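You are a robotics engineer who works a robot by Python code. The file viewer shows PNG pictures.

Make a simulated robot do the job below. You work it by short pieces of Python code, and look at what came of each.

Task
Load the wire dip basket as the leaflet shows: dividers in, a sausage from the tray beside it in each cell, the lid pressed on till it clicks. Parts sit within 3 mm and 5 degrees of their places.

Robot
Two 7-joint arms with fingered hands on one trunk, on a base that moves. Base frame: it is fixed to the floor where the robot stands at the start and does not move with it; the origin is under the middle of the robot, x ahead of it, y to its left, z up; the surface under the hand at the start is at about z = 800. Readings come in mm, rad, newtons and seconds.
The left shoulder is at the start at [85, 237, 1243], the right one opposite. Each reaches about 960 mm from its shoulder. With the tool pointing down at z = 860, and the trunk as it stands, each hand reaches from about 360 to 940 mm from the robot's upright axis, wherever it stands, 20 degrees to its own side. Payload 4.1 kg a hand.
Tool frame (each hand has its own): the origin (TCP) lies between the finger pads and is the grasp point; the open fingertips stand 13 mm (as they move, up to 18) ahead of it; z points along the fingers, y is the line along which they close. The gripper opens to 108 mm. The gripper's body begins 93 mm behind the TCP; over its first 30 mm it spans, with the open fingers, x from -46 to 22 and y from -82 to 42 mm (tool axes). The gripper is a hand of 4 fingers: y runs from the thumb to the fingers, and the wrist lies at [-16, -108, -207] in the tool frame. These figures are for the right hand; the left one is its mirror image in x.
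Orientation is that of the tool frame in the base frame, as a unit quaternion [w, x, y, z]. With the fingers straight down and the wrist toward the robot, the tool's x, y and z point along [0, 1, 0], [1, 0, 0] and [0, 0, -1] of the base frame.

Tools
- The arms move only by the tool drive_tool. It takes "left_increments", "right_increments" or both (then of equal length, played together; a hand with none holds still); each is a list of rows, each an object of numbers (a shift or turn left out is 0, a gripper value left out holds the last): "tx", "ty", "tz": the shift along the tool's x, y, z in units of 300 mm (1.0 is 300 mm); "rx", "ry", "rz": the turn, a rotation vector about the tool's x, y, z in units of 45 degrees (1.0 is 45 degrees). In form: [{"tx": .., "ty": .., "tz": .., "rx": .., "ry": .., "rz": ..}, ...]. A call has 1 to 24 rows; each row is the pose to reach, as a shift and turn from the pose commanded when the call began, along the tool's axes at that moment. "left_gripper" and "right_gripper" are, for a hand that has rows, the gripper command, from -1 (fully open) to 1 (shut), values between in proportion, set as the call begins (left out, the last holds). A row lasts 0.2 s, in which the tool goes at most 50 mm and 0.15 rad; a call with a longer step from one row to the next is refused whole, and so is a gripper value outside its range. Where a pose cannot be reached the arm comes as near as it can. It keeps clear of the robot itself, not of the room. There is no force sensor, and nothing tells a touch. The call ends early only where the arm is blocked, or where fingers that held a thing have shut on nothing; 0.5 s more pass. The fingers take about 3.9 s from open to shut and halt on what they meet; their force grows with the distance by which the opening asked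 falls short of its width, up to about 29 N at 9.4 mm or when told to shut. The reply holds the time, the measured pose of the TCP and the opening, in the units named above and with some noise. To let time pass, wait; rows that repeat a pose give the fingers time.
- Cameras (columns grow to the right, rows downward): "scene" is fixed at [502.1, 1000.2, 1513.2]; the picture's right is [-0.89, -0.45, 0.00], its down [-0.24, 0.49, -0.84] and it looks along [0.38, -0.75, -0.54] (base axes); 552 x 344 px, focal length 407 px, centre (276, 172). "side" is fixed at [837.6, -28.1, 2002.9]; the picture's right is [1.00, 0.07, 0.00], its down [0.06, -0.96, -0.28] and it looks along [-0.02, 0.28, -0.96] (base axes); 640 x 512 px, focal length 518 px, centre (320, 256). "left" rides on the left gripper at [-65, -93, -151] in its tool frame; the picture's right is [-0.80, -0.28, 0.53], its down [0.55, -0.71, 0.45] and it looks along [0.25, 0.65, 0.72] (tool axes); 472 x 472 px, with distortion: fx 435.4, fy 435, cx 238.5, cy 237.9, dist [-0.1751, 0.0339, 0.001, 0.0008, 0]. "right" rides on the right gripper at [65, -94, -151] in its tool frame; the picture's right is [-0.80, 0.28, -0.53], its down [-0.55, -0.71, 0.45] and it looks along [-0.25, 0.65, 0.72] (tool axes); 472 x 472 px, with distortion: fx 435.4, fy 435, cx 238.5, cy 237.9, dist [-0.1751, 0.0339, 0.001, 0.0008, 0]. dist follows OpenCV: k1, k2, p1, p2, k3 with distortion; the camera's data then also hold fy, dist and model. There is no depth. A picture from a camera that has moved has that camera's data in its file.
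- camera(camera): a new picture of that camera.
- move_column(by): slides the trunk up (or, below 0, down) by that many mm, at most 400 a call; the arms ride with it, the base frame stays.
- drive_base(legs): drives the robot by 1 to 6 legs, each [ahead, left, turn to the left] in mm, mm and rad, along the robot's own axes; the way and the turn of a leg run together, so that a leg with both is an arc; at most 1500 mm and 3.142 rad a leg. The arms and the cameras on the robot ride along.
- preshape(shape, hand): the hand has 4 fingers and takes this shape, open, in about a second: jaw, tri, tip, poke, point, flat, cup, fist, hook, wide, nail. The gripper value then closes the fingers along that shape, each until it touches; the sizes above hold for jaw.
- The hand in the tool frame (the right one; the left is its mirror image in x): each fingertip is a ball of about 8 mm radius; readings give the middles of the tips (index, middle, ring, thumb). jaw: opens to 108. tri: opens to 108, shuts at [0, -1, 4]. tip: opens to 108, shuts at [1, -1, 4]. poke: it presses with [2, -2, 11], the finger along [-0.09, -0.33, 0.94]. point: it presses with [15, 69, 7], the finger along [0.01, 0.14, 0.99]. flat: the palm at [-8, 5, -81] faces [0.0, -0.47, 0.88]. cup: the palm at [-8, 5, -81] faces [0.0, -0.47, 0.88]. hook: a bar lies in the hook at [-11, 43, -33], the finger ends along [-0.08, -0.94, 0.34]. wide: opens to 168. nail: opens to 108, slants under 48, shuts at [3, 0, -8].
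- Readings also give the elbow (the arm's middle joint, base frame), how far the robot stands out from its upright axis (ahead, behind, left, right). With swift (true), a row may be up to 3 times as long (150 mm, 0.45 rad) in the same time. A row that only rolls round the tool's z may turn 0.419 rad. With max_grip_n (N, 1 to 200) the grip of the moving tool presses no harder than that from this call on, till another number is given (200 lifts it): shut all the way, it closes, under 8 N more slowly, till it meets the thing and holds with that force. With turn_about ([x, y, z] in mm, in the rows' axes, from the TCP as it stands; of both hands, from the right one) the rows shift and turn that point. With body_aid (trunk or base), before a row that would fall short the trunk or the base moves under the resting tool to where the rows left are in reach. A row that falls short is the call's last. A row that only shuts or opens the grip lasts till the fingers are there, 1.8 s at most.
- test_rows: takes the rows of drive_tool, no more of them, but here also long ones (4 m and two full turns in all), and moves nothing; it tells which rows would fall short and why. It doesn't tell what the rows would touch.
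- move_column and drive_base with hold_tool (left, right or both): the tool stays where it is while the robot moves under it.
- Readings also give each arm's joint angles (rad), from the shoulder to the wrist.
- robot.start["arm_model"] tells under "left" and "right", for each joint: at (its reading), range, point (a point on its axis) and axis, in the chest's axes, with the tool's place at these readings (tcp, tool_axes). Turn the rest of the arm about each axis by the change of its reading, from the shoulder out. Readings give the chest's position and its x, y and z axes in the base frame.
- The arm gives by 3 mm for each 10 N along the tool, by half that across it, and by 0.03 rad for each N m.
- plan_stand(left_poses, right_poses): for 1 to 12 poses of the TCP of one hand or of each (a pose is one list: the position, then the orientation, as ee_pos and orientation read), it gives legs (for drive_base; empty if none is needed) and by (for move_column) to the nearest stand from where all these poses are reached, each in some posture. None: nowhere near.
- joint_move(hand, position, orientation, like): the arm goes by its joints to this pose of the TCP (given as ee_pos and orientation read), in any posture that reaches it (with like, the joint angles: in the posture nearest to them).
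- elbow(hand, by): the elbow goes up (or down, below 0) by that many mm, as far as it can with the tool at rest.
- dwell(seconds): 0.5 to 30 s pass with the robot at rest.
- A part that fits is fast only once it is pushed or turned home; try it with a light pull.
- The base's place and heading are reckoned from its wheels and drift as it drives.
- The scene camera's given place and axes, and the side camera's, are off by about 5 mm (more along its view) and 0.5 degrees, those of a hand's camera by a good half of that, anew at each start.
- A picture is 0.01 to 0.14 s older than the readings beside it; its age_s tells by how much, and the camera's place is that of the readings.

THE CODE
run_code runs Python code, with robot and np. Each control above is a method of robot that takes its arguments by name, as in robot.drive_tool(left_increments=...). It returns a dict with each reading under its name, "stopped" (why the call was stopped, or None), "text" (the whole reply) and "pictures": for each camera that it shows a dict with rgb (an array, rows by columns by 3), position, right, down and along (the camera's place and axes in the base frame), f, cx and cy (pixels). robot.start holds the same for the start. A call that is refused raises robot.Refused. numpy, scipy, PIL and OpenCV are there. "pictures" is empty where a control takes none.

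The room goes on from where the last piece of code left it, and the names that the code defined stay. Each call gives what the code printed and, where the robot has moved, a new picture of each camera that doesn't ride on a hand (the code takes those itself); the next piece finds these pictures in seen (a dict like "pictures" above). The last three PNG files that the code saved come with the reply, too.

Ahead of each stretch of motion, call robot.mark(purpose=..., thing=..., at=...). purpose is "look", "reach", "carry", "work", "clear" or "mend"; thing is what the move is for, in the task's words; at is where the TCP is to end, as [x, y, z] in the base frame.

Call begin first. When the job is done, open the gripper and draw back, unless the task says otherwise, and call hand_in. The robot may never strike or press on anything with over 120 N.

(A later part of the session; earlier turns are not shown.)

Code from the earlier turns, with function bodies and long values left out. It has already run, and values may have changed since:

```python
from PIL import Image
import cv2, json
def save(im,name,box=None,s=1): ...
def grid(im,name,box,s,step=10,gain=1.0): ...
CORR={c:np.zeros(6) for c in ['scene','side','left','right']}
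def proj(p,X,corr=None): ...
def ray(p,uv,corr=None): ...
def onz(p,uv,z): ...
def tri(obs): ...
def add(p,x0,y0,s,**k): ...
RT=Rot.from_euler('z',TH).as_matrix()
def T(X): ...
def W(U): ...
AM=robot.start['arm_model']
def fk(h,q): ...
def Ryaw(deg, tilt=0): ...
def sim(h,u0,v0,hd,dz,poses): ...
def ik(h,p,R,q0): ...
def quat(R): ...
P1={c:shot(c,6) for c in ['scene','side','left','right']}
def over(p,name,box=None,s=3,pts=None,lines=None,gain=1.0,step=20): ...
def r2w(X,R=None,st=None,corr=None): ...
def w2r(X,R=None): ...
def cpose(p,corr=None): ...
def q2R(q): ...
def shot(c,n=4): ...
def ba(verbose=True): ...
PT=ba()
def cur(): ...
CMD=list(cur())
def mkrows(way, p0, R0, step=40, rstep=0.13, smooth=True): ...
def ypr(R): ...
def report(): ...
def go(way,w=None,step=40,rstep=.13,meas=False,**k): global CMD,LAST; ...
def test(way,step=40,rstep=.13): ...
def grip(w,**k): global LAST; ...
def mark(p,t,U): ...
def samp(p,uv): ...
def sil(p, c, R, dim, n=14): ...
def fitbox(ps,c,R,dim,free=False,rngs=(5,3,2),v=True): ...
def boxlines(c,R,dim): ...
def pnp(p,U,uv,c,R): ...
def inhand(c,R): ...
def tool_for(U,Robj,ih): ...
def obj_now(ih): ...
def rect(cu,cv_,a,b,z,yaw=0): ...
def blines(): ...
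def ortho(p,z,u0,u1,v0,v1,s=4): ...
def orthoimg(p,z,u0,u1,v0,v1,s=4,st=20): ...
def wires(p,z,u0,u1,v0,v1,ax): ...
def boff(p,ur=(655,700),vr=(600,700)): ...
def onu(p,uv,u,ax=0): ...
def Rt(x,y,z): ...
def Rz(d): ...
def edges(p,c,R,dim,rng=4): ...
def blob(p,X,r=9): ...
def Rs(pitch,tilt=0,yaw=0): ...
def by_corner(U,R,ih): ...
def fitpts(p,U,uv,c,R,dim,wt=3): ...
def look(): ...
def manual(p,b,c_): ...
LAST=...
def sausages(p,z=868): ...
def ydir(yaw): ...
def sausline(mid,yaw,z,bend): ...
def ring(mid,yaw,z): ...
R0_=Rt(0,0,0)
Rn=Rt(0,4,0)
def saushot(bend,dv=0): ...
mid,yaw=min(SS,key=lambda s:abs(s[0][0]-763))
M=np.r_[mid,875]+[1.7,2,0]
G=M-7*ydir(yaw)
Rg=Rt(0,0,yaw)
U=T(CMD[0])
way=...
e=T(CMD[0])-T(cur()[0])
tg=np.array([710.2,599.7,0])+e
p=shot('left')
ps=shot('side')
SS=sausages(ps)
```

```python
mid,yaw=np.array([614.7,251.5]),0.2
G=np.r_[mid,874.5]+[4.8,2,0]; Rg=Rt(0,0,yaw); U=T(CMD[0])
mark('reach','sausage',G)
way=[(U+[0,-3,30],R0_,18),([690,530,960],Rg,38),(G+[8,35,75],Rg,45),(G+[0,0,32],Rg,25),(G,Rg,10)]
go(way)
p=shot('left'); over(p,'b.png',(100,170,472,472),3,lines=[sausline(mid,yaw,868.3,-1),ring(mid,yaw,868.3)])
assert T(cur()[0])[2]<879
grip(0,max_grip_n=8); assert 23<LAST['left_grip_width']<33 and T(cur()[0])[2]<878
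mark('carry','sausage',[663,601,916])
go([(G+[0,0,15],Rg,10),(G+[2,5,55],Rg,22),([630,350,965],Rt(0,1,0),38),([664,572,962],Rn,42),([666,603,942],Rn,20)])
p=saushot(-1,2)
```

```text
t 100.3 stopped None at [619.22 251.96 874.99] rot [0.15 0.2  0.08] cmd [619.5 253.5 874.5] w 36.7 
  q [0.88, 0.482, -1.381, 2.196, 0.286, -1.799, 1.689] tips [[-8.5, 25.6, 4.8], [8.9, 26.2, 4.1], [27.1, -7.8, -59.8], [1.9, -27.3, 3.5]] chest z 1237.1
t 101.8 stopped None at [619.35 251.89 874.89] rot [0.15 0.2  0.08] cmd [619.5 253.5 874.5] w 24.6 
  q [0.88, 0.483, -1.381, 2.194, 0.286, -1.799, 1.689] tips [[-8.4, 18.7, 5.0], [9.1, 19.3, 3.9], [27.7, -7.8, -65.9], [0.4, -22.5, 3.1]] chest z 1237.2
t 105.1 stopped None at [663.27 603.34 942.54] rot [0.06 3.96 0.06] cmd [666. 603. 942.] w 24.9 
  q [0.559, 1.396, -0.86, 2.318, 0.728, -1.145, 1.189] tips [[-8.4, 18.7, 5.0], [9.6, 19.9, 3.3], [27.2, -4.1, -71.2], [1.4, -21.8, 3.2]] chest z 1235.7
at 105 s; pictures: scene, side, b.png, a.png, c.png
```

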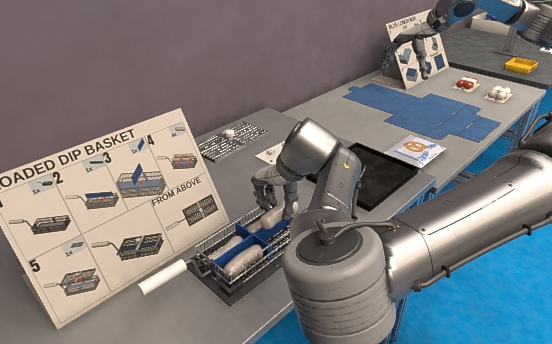

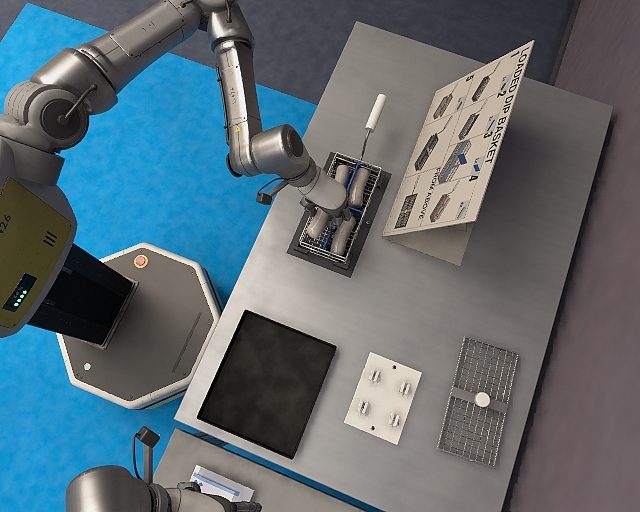

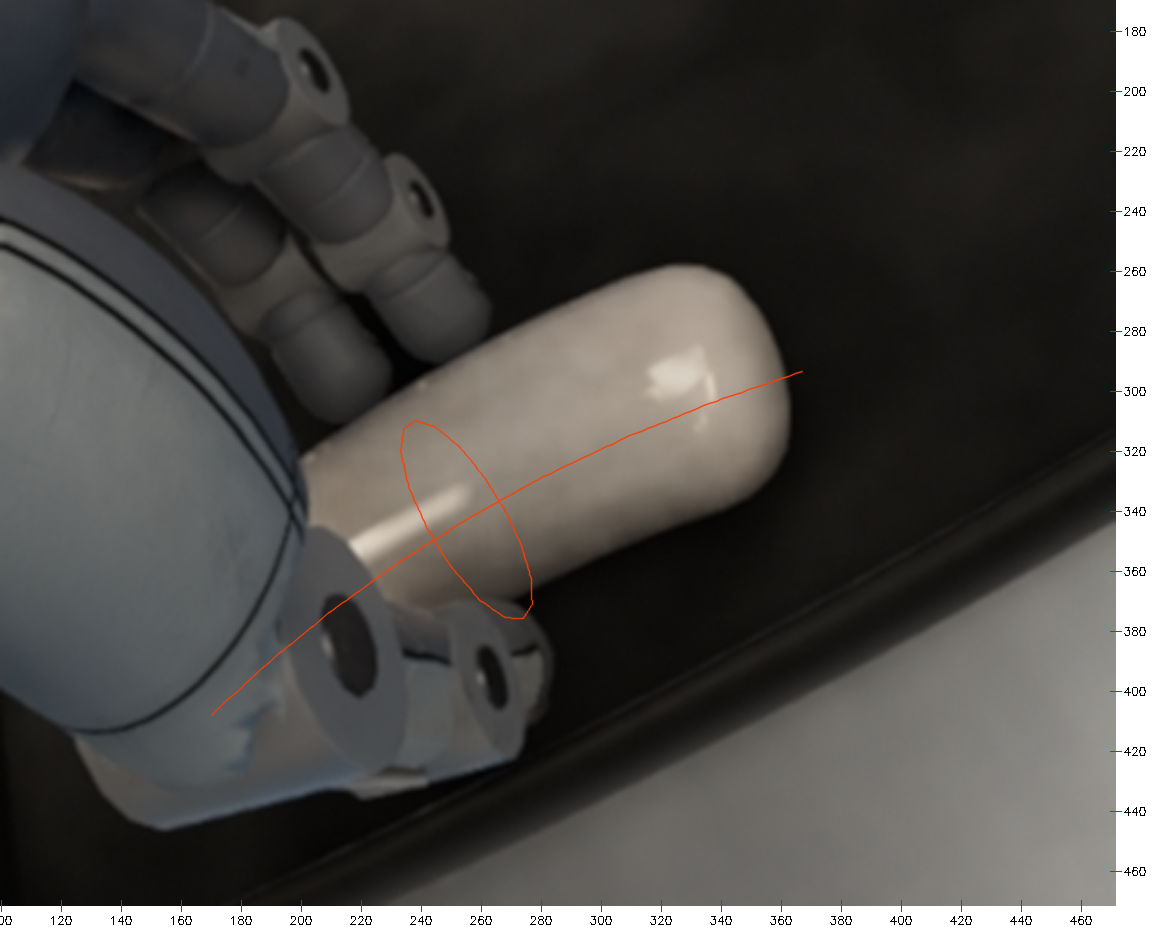

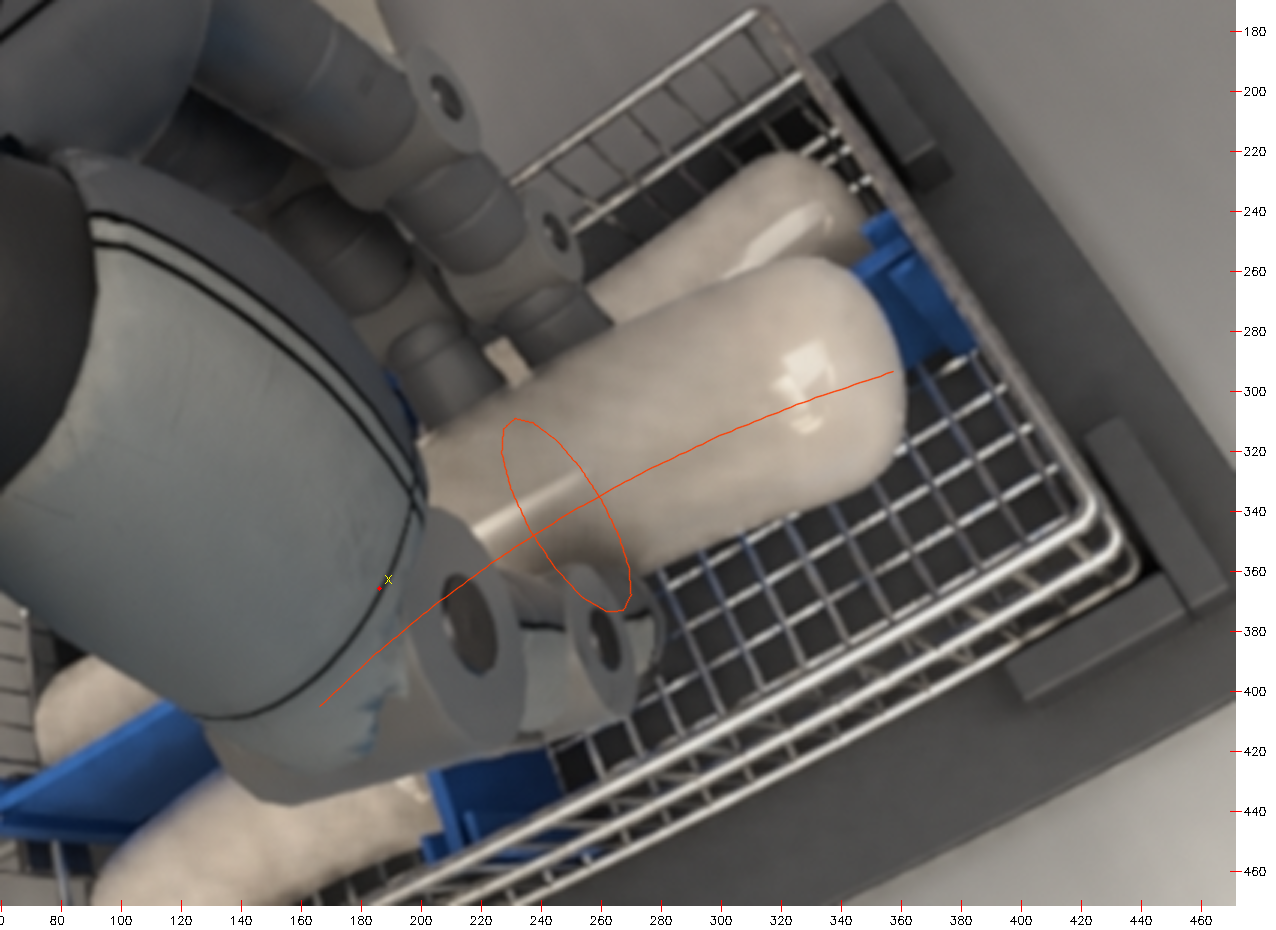

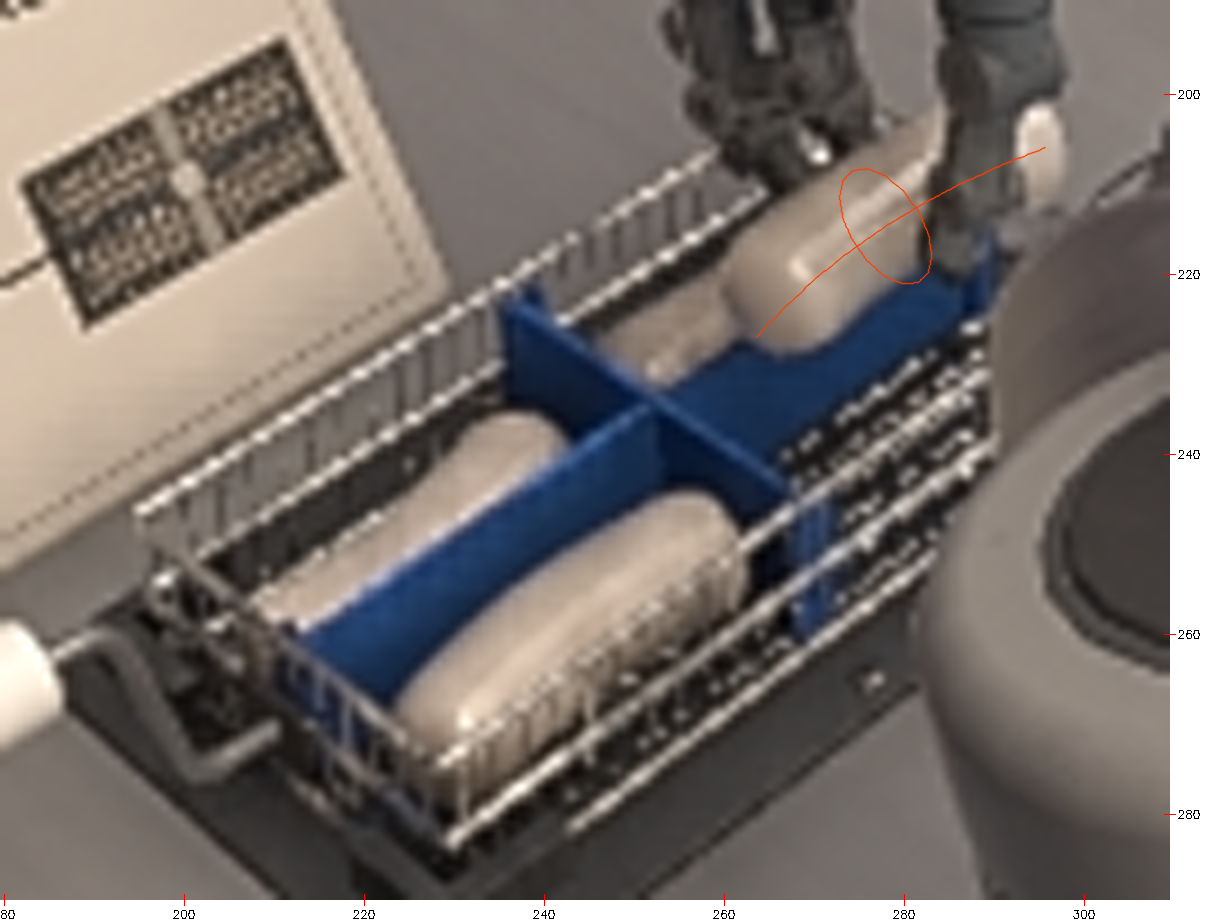

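```python
tg=np.array([666,601.5,914.])
go([(tg+[0,0,15],Rn,10),(tg,Rn,6)])
mark('clear','sausage',[720,590,1000])
grip(37)
go([(tg+[0,0,30],Rn,18),([720,590,1000],Rt(0,0,10),35)],w=48)
P30={c:shot(c,4) for c in ['left','side','scene']}
grid(P30['left'],'a.png',(60,200,472,472),3,20)
def ringz(c,r,z): return [W([c[0]+r*np.cos(a),c[1]+r*np.sin(a),z]) for a in np.linspace(0,6.283,25)]
LC=np.array([1116.5,370.6])
def lidlines(c,yaw,dz): return [rect(*c,121,245,860.3+dz,yaw),rect(*c,121,245,849.5+dz,yaw),ringz(c,15.5,887.7+dz),ringz(c,15.5,877+dz)]
over(P1['left'],'b.png',(270,0,472,170),6,lines=lidlines(LC,4,0))
q0=AM['left']['at']
sim('left',170,270,-40,0,[('lid',[1116,370,885],Ryaw(-10)),('mid',[800,420,980],Ryaw(-14)),('bask',[686,661,935],Ryaw(-14))])
```

```text
t 107.1 stopped None at [663.86 600.17 915.44] rot [0.06 3.96 0.15] cmd [666.  601.5 914. ] w 23.9 
  q [0.524, 1.351, -0.885, 2.288, 0.654, -1.131, 1.199] tips [[-8.4, 18.7, 5.0], [9.6, 19.9, 3.3], [27.2, -4.1, -71.2], [1.4, -21.8, 3.2]] chest z 1235.3
t 108.6 stopped None at [664.9  600.19 916.24] rot [0.06 3.96 0.15] cmd [666.  601.5 914. ] w 36.5 
  q [0.524, 1.353, -0.885, 2.288, 0.656, -1.133, 1.197] tips [[-10.3, 27.0, 4.8], [10.4, 25.7, 3.9], [26.8, -8.2, -60.8], [1.8, -25.7, 3.1]] chest z 1235.4
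t 110.6 stopped None at [717.02 586.84 998.53] rot [ 0.09  0.1  10.11] cmd [ 720.  590. 1000.] w 48.3 
  q [0.726, 1.283, -0.831, 2.262, 0.744, -1.375, 1.316] tips [[-9.9, 31.6, 4.0], [10.3, 31.9, 4.0], [27.0, -6.8, -59.7], [3.3, -31.8, 2.9]] chest z 1235.4
   lid [ 1.    0.78 -0.96  0.91  0.92 -0.86  0.63] err 0.0 margin 0.87 elbow [ 694.  528. 1128.]
   mid [ 0.44  1.46 -0.7   2.37  0.69 -1.2   1.3 ] err 0.0 margin 0.14 elbow [ 555.  771. 1202.]
   bask [ 0.77  2.16 -1.83  2.13 -0.76 -0.15  2.53] err 0.0 margin 0.38 elbow [ 403.  801. 1404.]
at 111 s; pictures: scene, side, a.png, b.png
```

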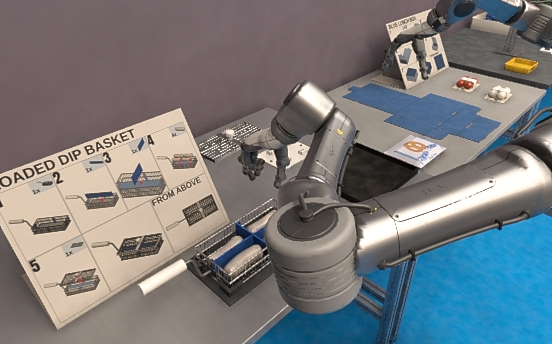

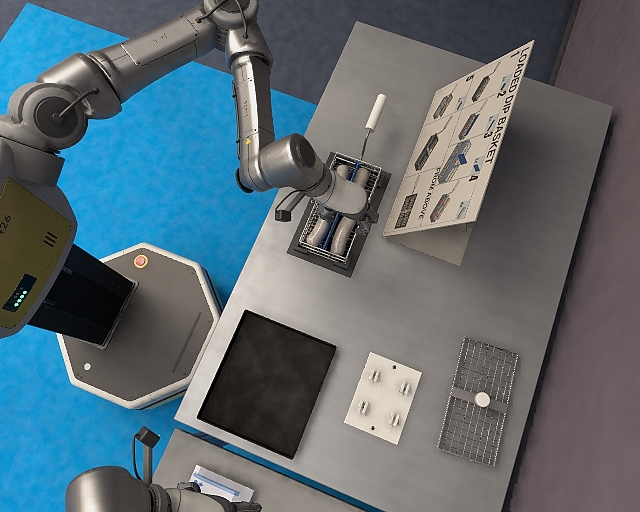

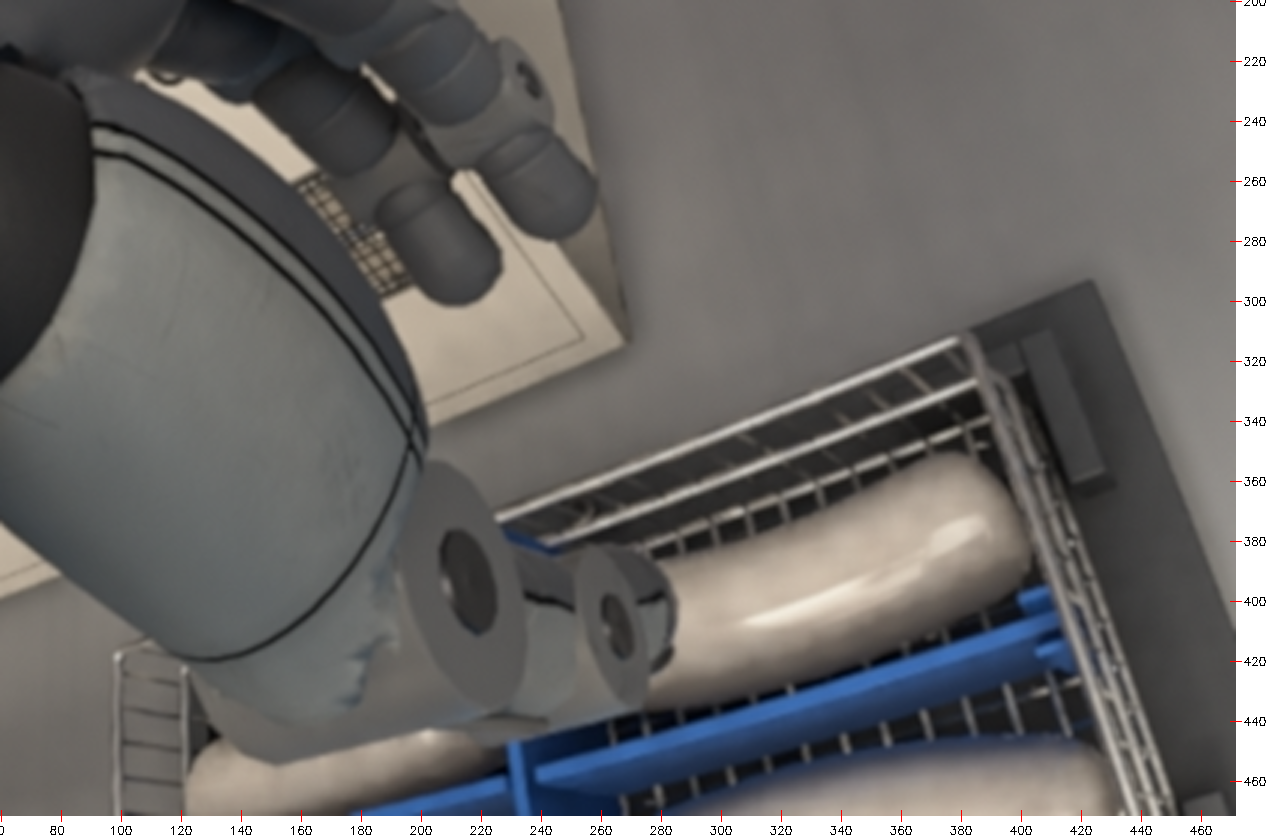

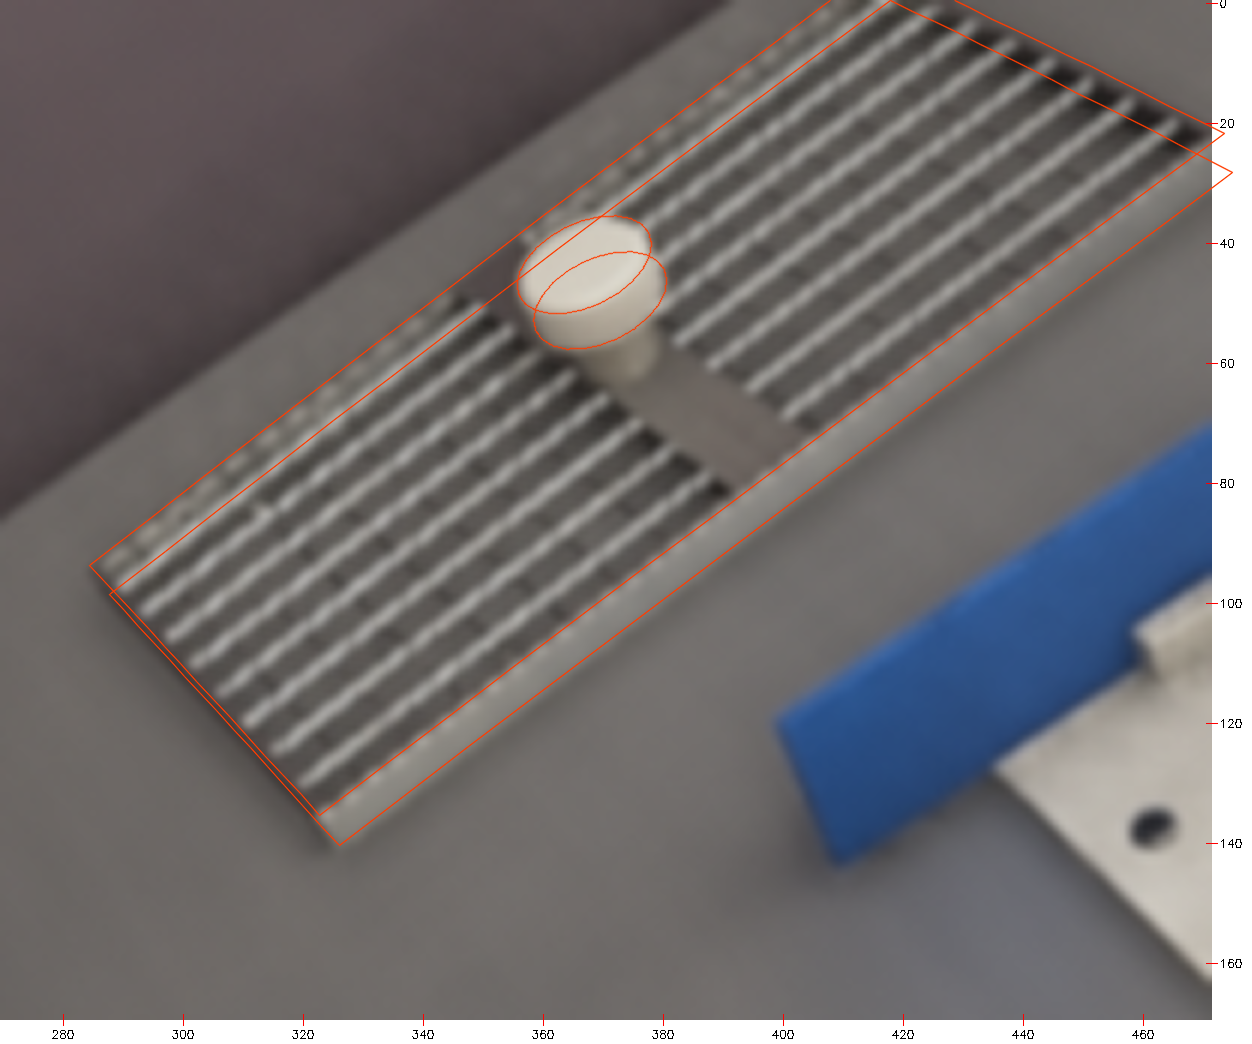

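```python
mark('reach','lid',[1116.5,370.6,886])
LAST=robot.drive_base(legs=[[38,21,-0.37]]); print(LAST['stopped'],LAST['robot x, y, heading'])
CORR['s2']=CORR['s1'].copy(); STAND='s2'
CMD=list(cur()); report()
P31={c:shot(c,4) for c in ['left']}
over(P31['left'],'a.png',(0,0,472,472),2.5,PT)
```

```text
None [247.9, 207.0, -0.668]
t 112.5 stopped None at [840.47 362.41 999.16] rot [  0.06   0.12 -11.27] cmd [840.47 362.41 999.16] w 48.3 
  q [0.726, 1.281, -0.831, 2.258, 0.745, -1.375, 1.314] tips [[-9.9, 31.6, 4.0], [10.3, 31.9, 4.0], [27.0, -6.8, -59.7], [3.3, -31.8, 2.9]] chest z 1235.7
at 113 s; pictures: scene, side, a.png
```

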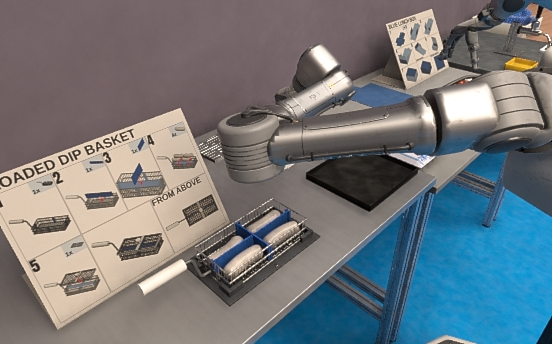

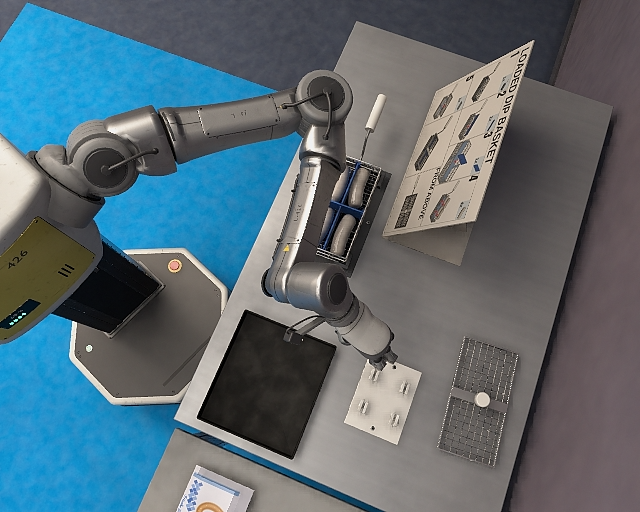

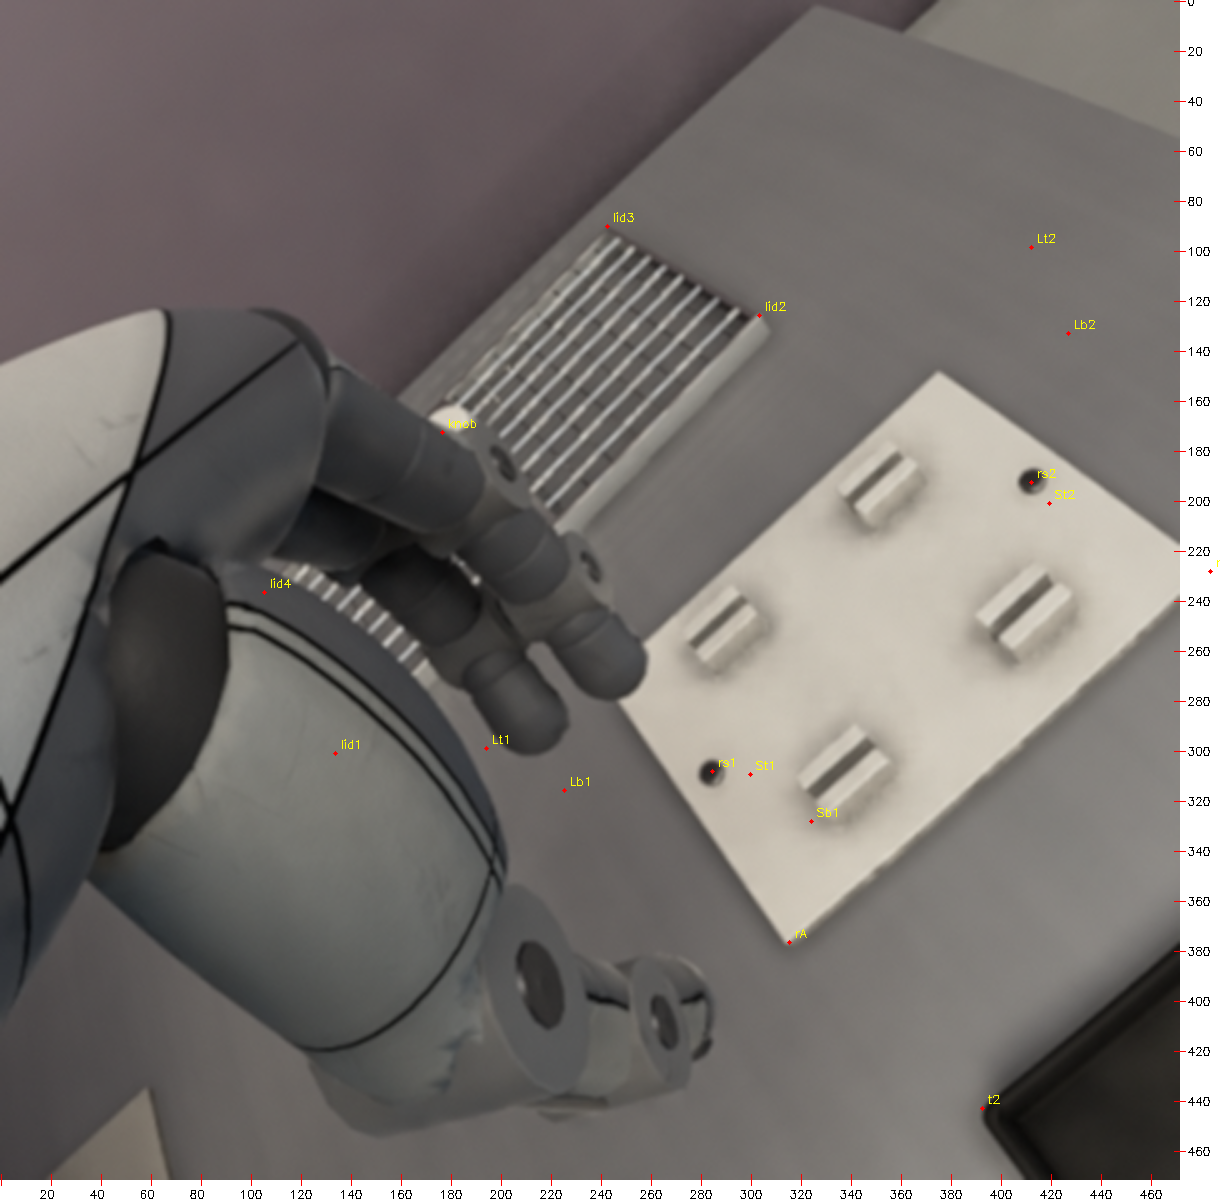

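```python
P31['scene']=shot('scene')
Rg=Rt(0,0,-10); G=np.array([1118,371.5,886.])
way=[([1090,371,965],Rg,40),(G+[0,0,32],Rg,22)]
test(way+[(G,Rg,20)])
go(way)
P32={c:shot(c,4) for c in ['left','side']}
over(P32['left'],'a.png',(0,60,472,472),2.8,lines=lidlines(LC,4,0))
over(P32['side'],'b.png',(280,140,400,285),8,lines=[rect(686.2,661.5,112,236,904.5)])
over(P31['scene'],'c.png',(180,190,320,300),9,lines=[rect(686.2,661.5,112,236,904.5)])
```

```text
13 every row is in reach
left fingertips at the last pose, as now bent (base frame): [[1207.0, -7.0, 884.0], [1216.0, 11.0, 884.0], [1190.0, 44.0, 948.0], [1156.0, 34.0, 885.0]]
t 115.8 stopped None at [1115.48  372.06  919.79] rot [ 0.2  -0.1  -9.83] cmd [1118.   371.5  918. ] w 48.5 
  q [1.037, 0.819, -0.942, 0.995, 0.916, -0.935, 0.642] tips [[-9.9, 31.6, 4.0], [10.3, 31.9, 4.0], [27.0, -6.8, -59.7], [3.3, -31.8, 2.9]] chest z 1235.4
at 116 s; pictures: scene, side, a.png, b.png, c.png
```

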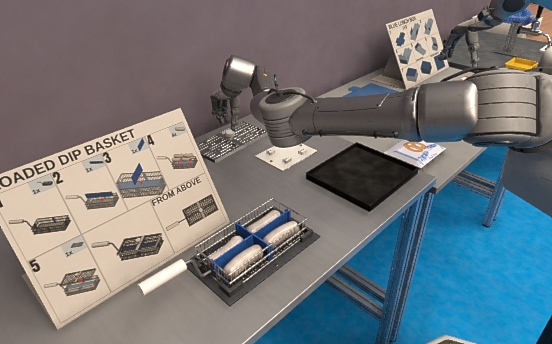

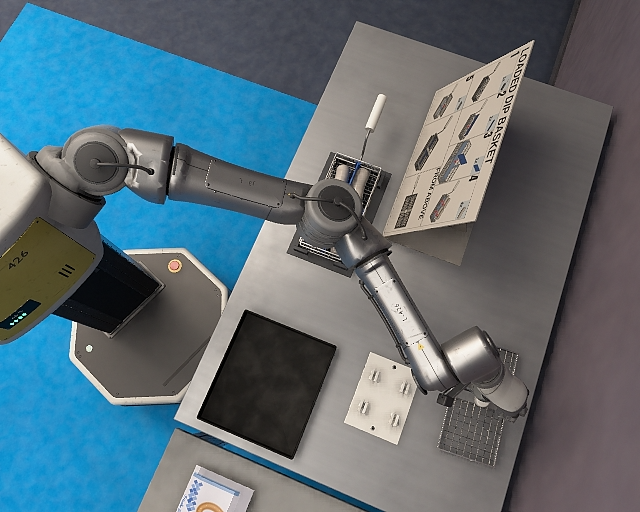

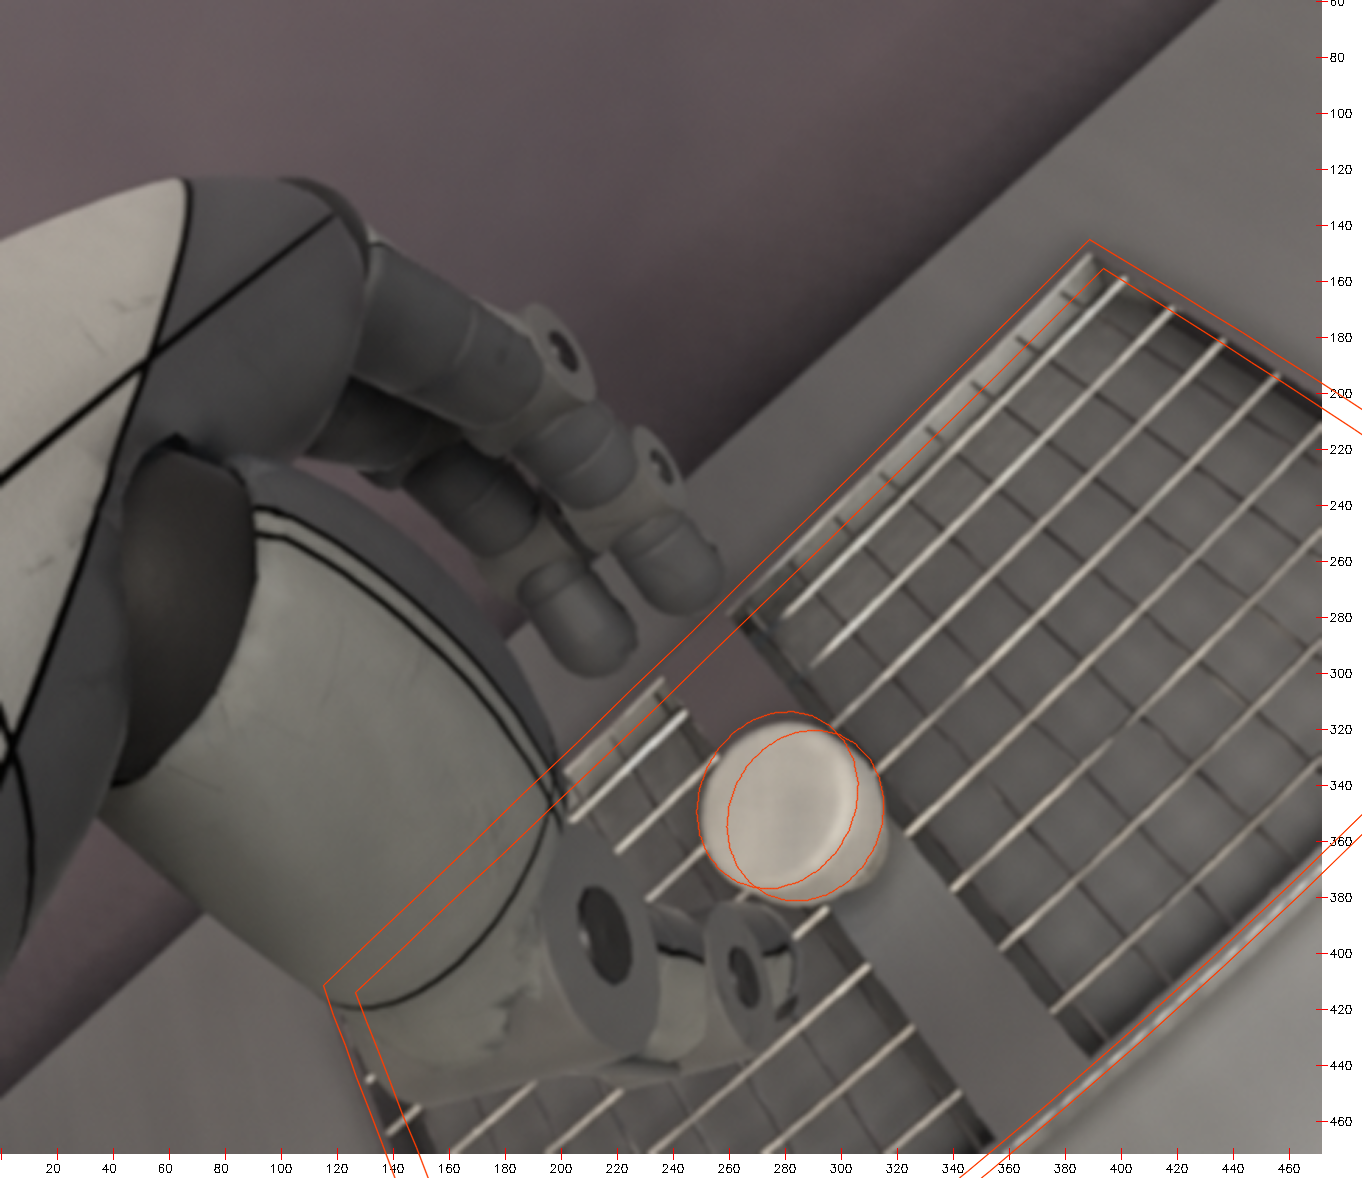

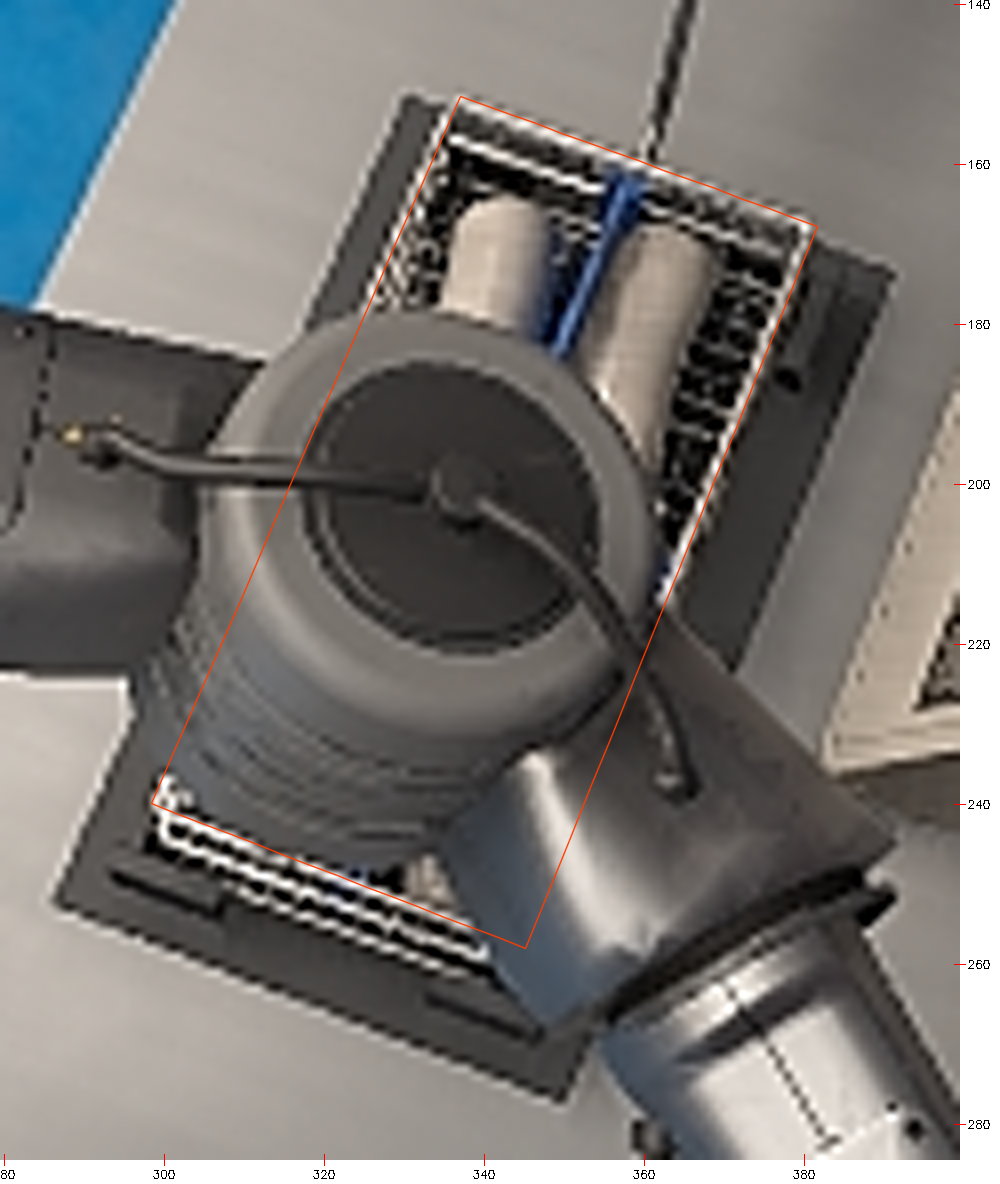

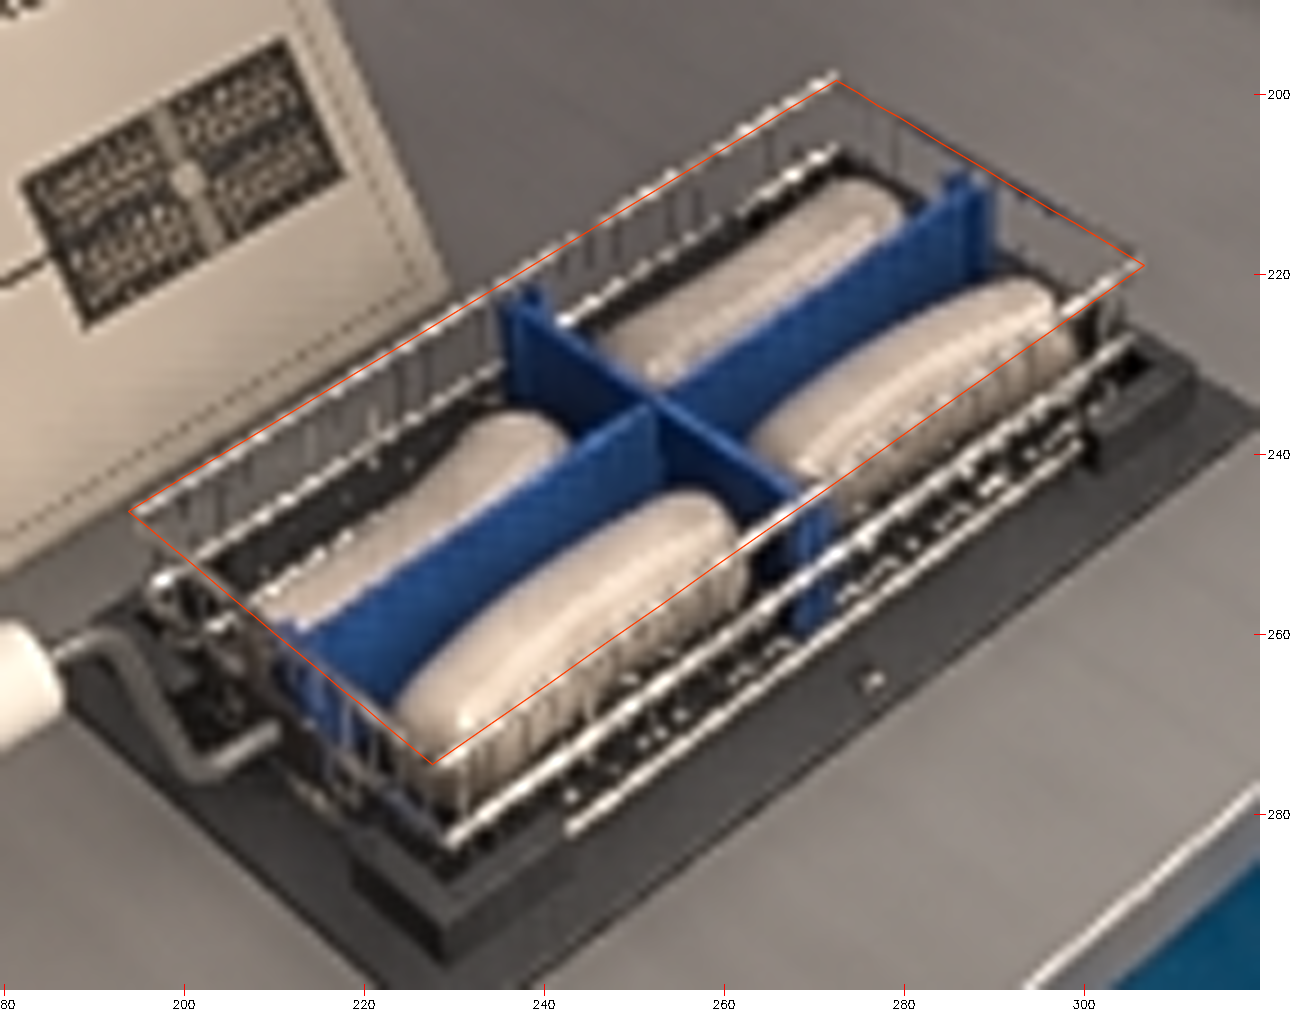

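```python
G=np.array([1117.6,370.8,885.5])
go([(G,Rg)],step=12)
p33=shot('left')
grip(0,max_grip_n=12)
p34=shot('left')
def lortho(p,c,R,s=5,h=(70,132)):
    A,B=np.meshgrid(np.arange(h[0],-h[0],-1/s),np.arange(h[1],-h[1],-1/s),indexing='ij')
    uv=proj(p,c+np.stack([A,B,0*A],-1)@R.T); im=samp(p,uv)
    H,Wd=p['rgb'].shape[:2]; im[(uv[...,0]<0)|(uv[...,1]<0)|(uv[...,0]>Wd-1)|(uv[...,1]>H-1)]=0
    return im
def lshow(p,c,R,g=1.4):
    c_=np.clip(lortho(p,c,R)*g,0,255).astype(np.uint8); c_=cv2.copyMakeBorder(c_,0,22,0,40,cv2.BORDER_CONSTANT,value=(255,255,255))
    for v in range(-120,121,20): X=(132-v)*5; cv2.line(c_,(X,692),(X,704),(255,0,0),1); cv2.putText(c_,str(v),(X-12,717),0,.4,(0,0,0),1)
    for u in range(-60,61,10): Y=(70-u)*5; cv2.line(c_,(1312,Y),(1324,Y),(255,0,0),1); cv2.putText(c_,str(u),(1326,Y+4),0,.4,(0,0,0),1)
    return c_
cL=W([1115.5,370.8,860.0]); RL=Rz(4)@RT
Image.fromarray(lshow(P32['left'],cL,RL)).save('a.png'); Image.fromarray(lshow(p34,cL,RL)).save('b.png')
grid(p34,'c.png',(0,60,472,472),2.5,20,1.3)
```

```text
t 116.9 stopped None at [1117.24  372.42  885.69] rot [ 0.11 -0.04 -9.83] cmd [1117.6  370.8  885.5] w 48.5 
  q [1.014, 0.773, -0.949, 0.923, 0.902, -0.876, 0.627] tips [[-9.9, 31.6, 4.0], [10.3, 31.9, 4.0], [27.0, -6.8, -59.7], [3.3, -31.8, 2.9]] chest z 1235.4
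t 119.0 stopped None at [1117.15  372.71  885.89] rot [ 0.11 -0.04 -9.83] cmd [1117.6  370.8  885.5] w 23.3 
  q [1.014, 0.773, -0.949, 0.923, 0.902, -0.876, 0.627] tips [[-9.2, 17.7, 3.4], [10.1, 17.3, 3.7], [26.6, -6.9, -64.3], [0.7, -20.5, 3.6]] chest z 1235.4
at 119 s; pictures: scene, side, a.png, b.png, c.png
```

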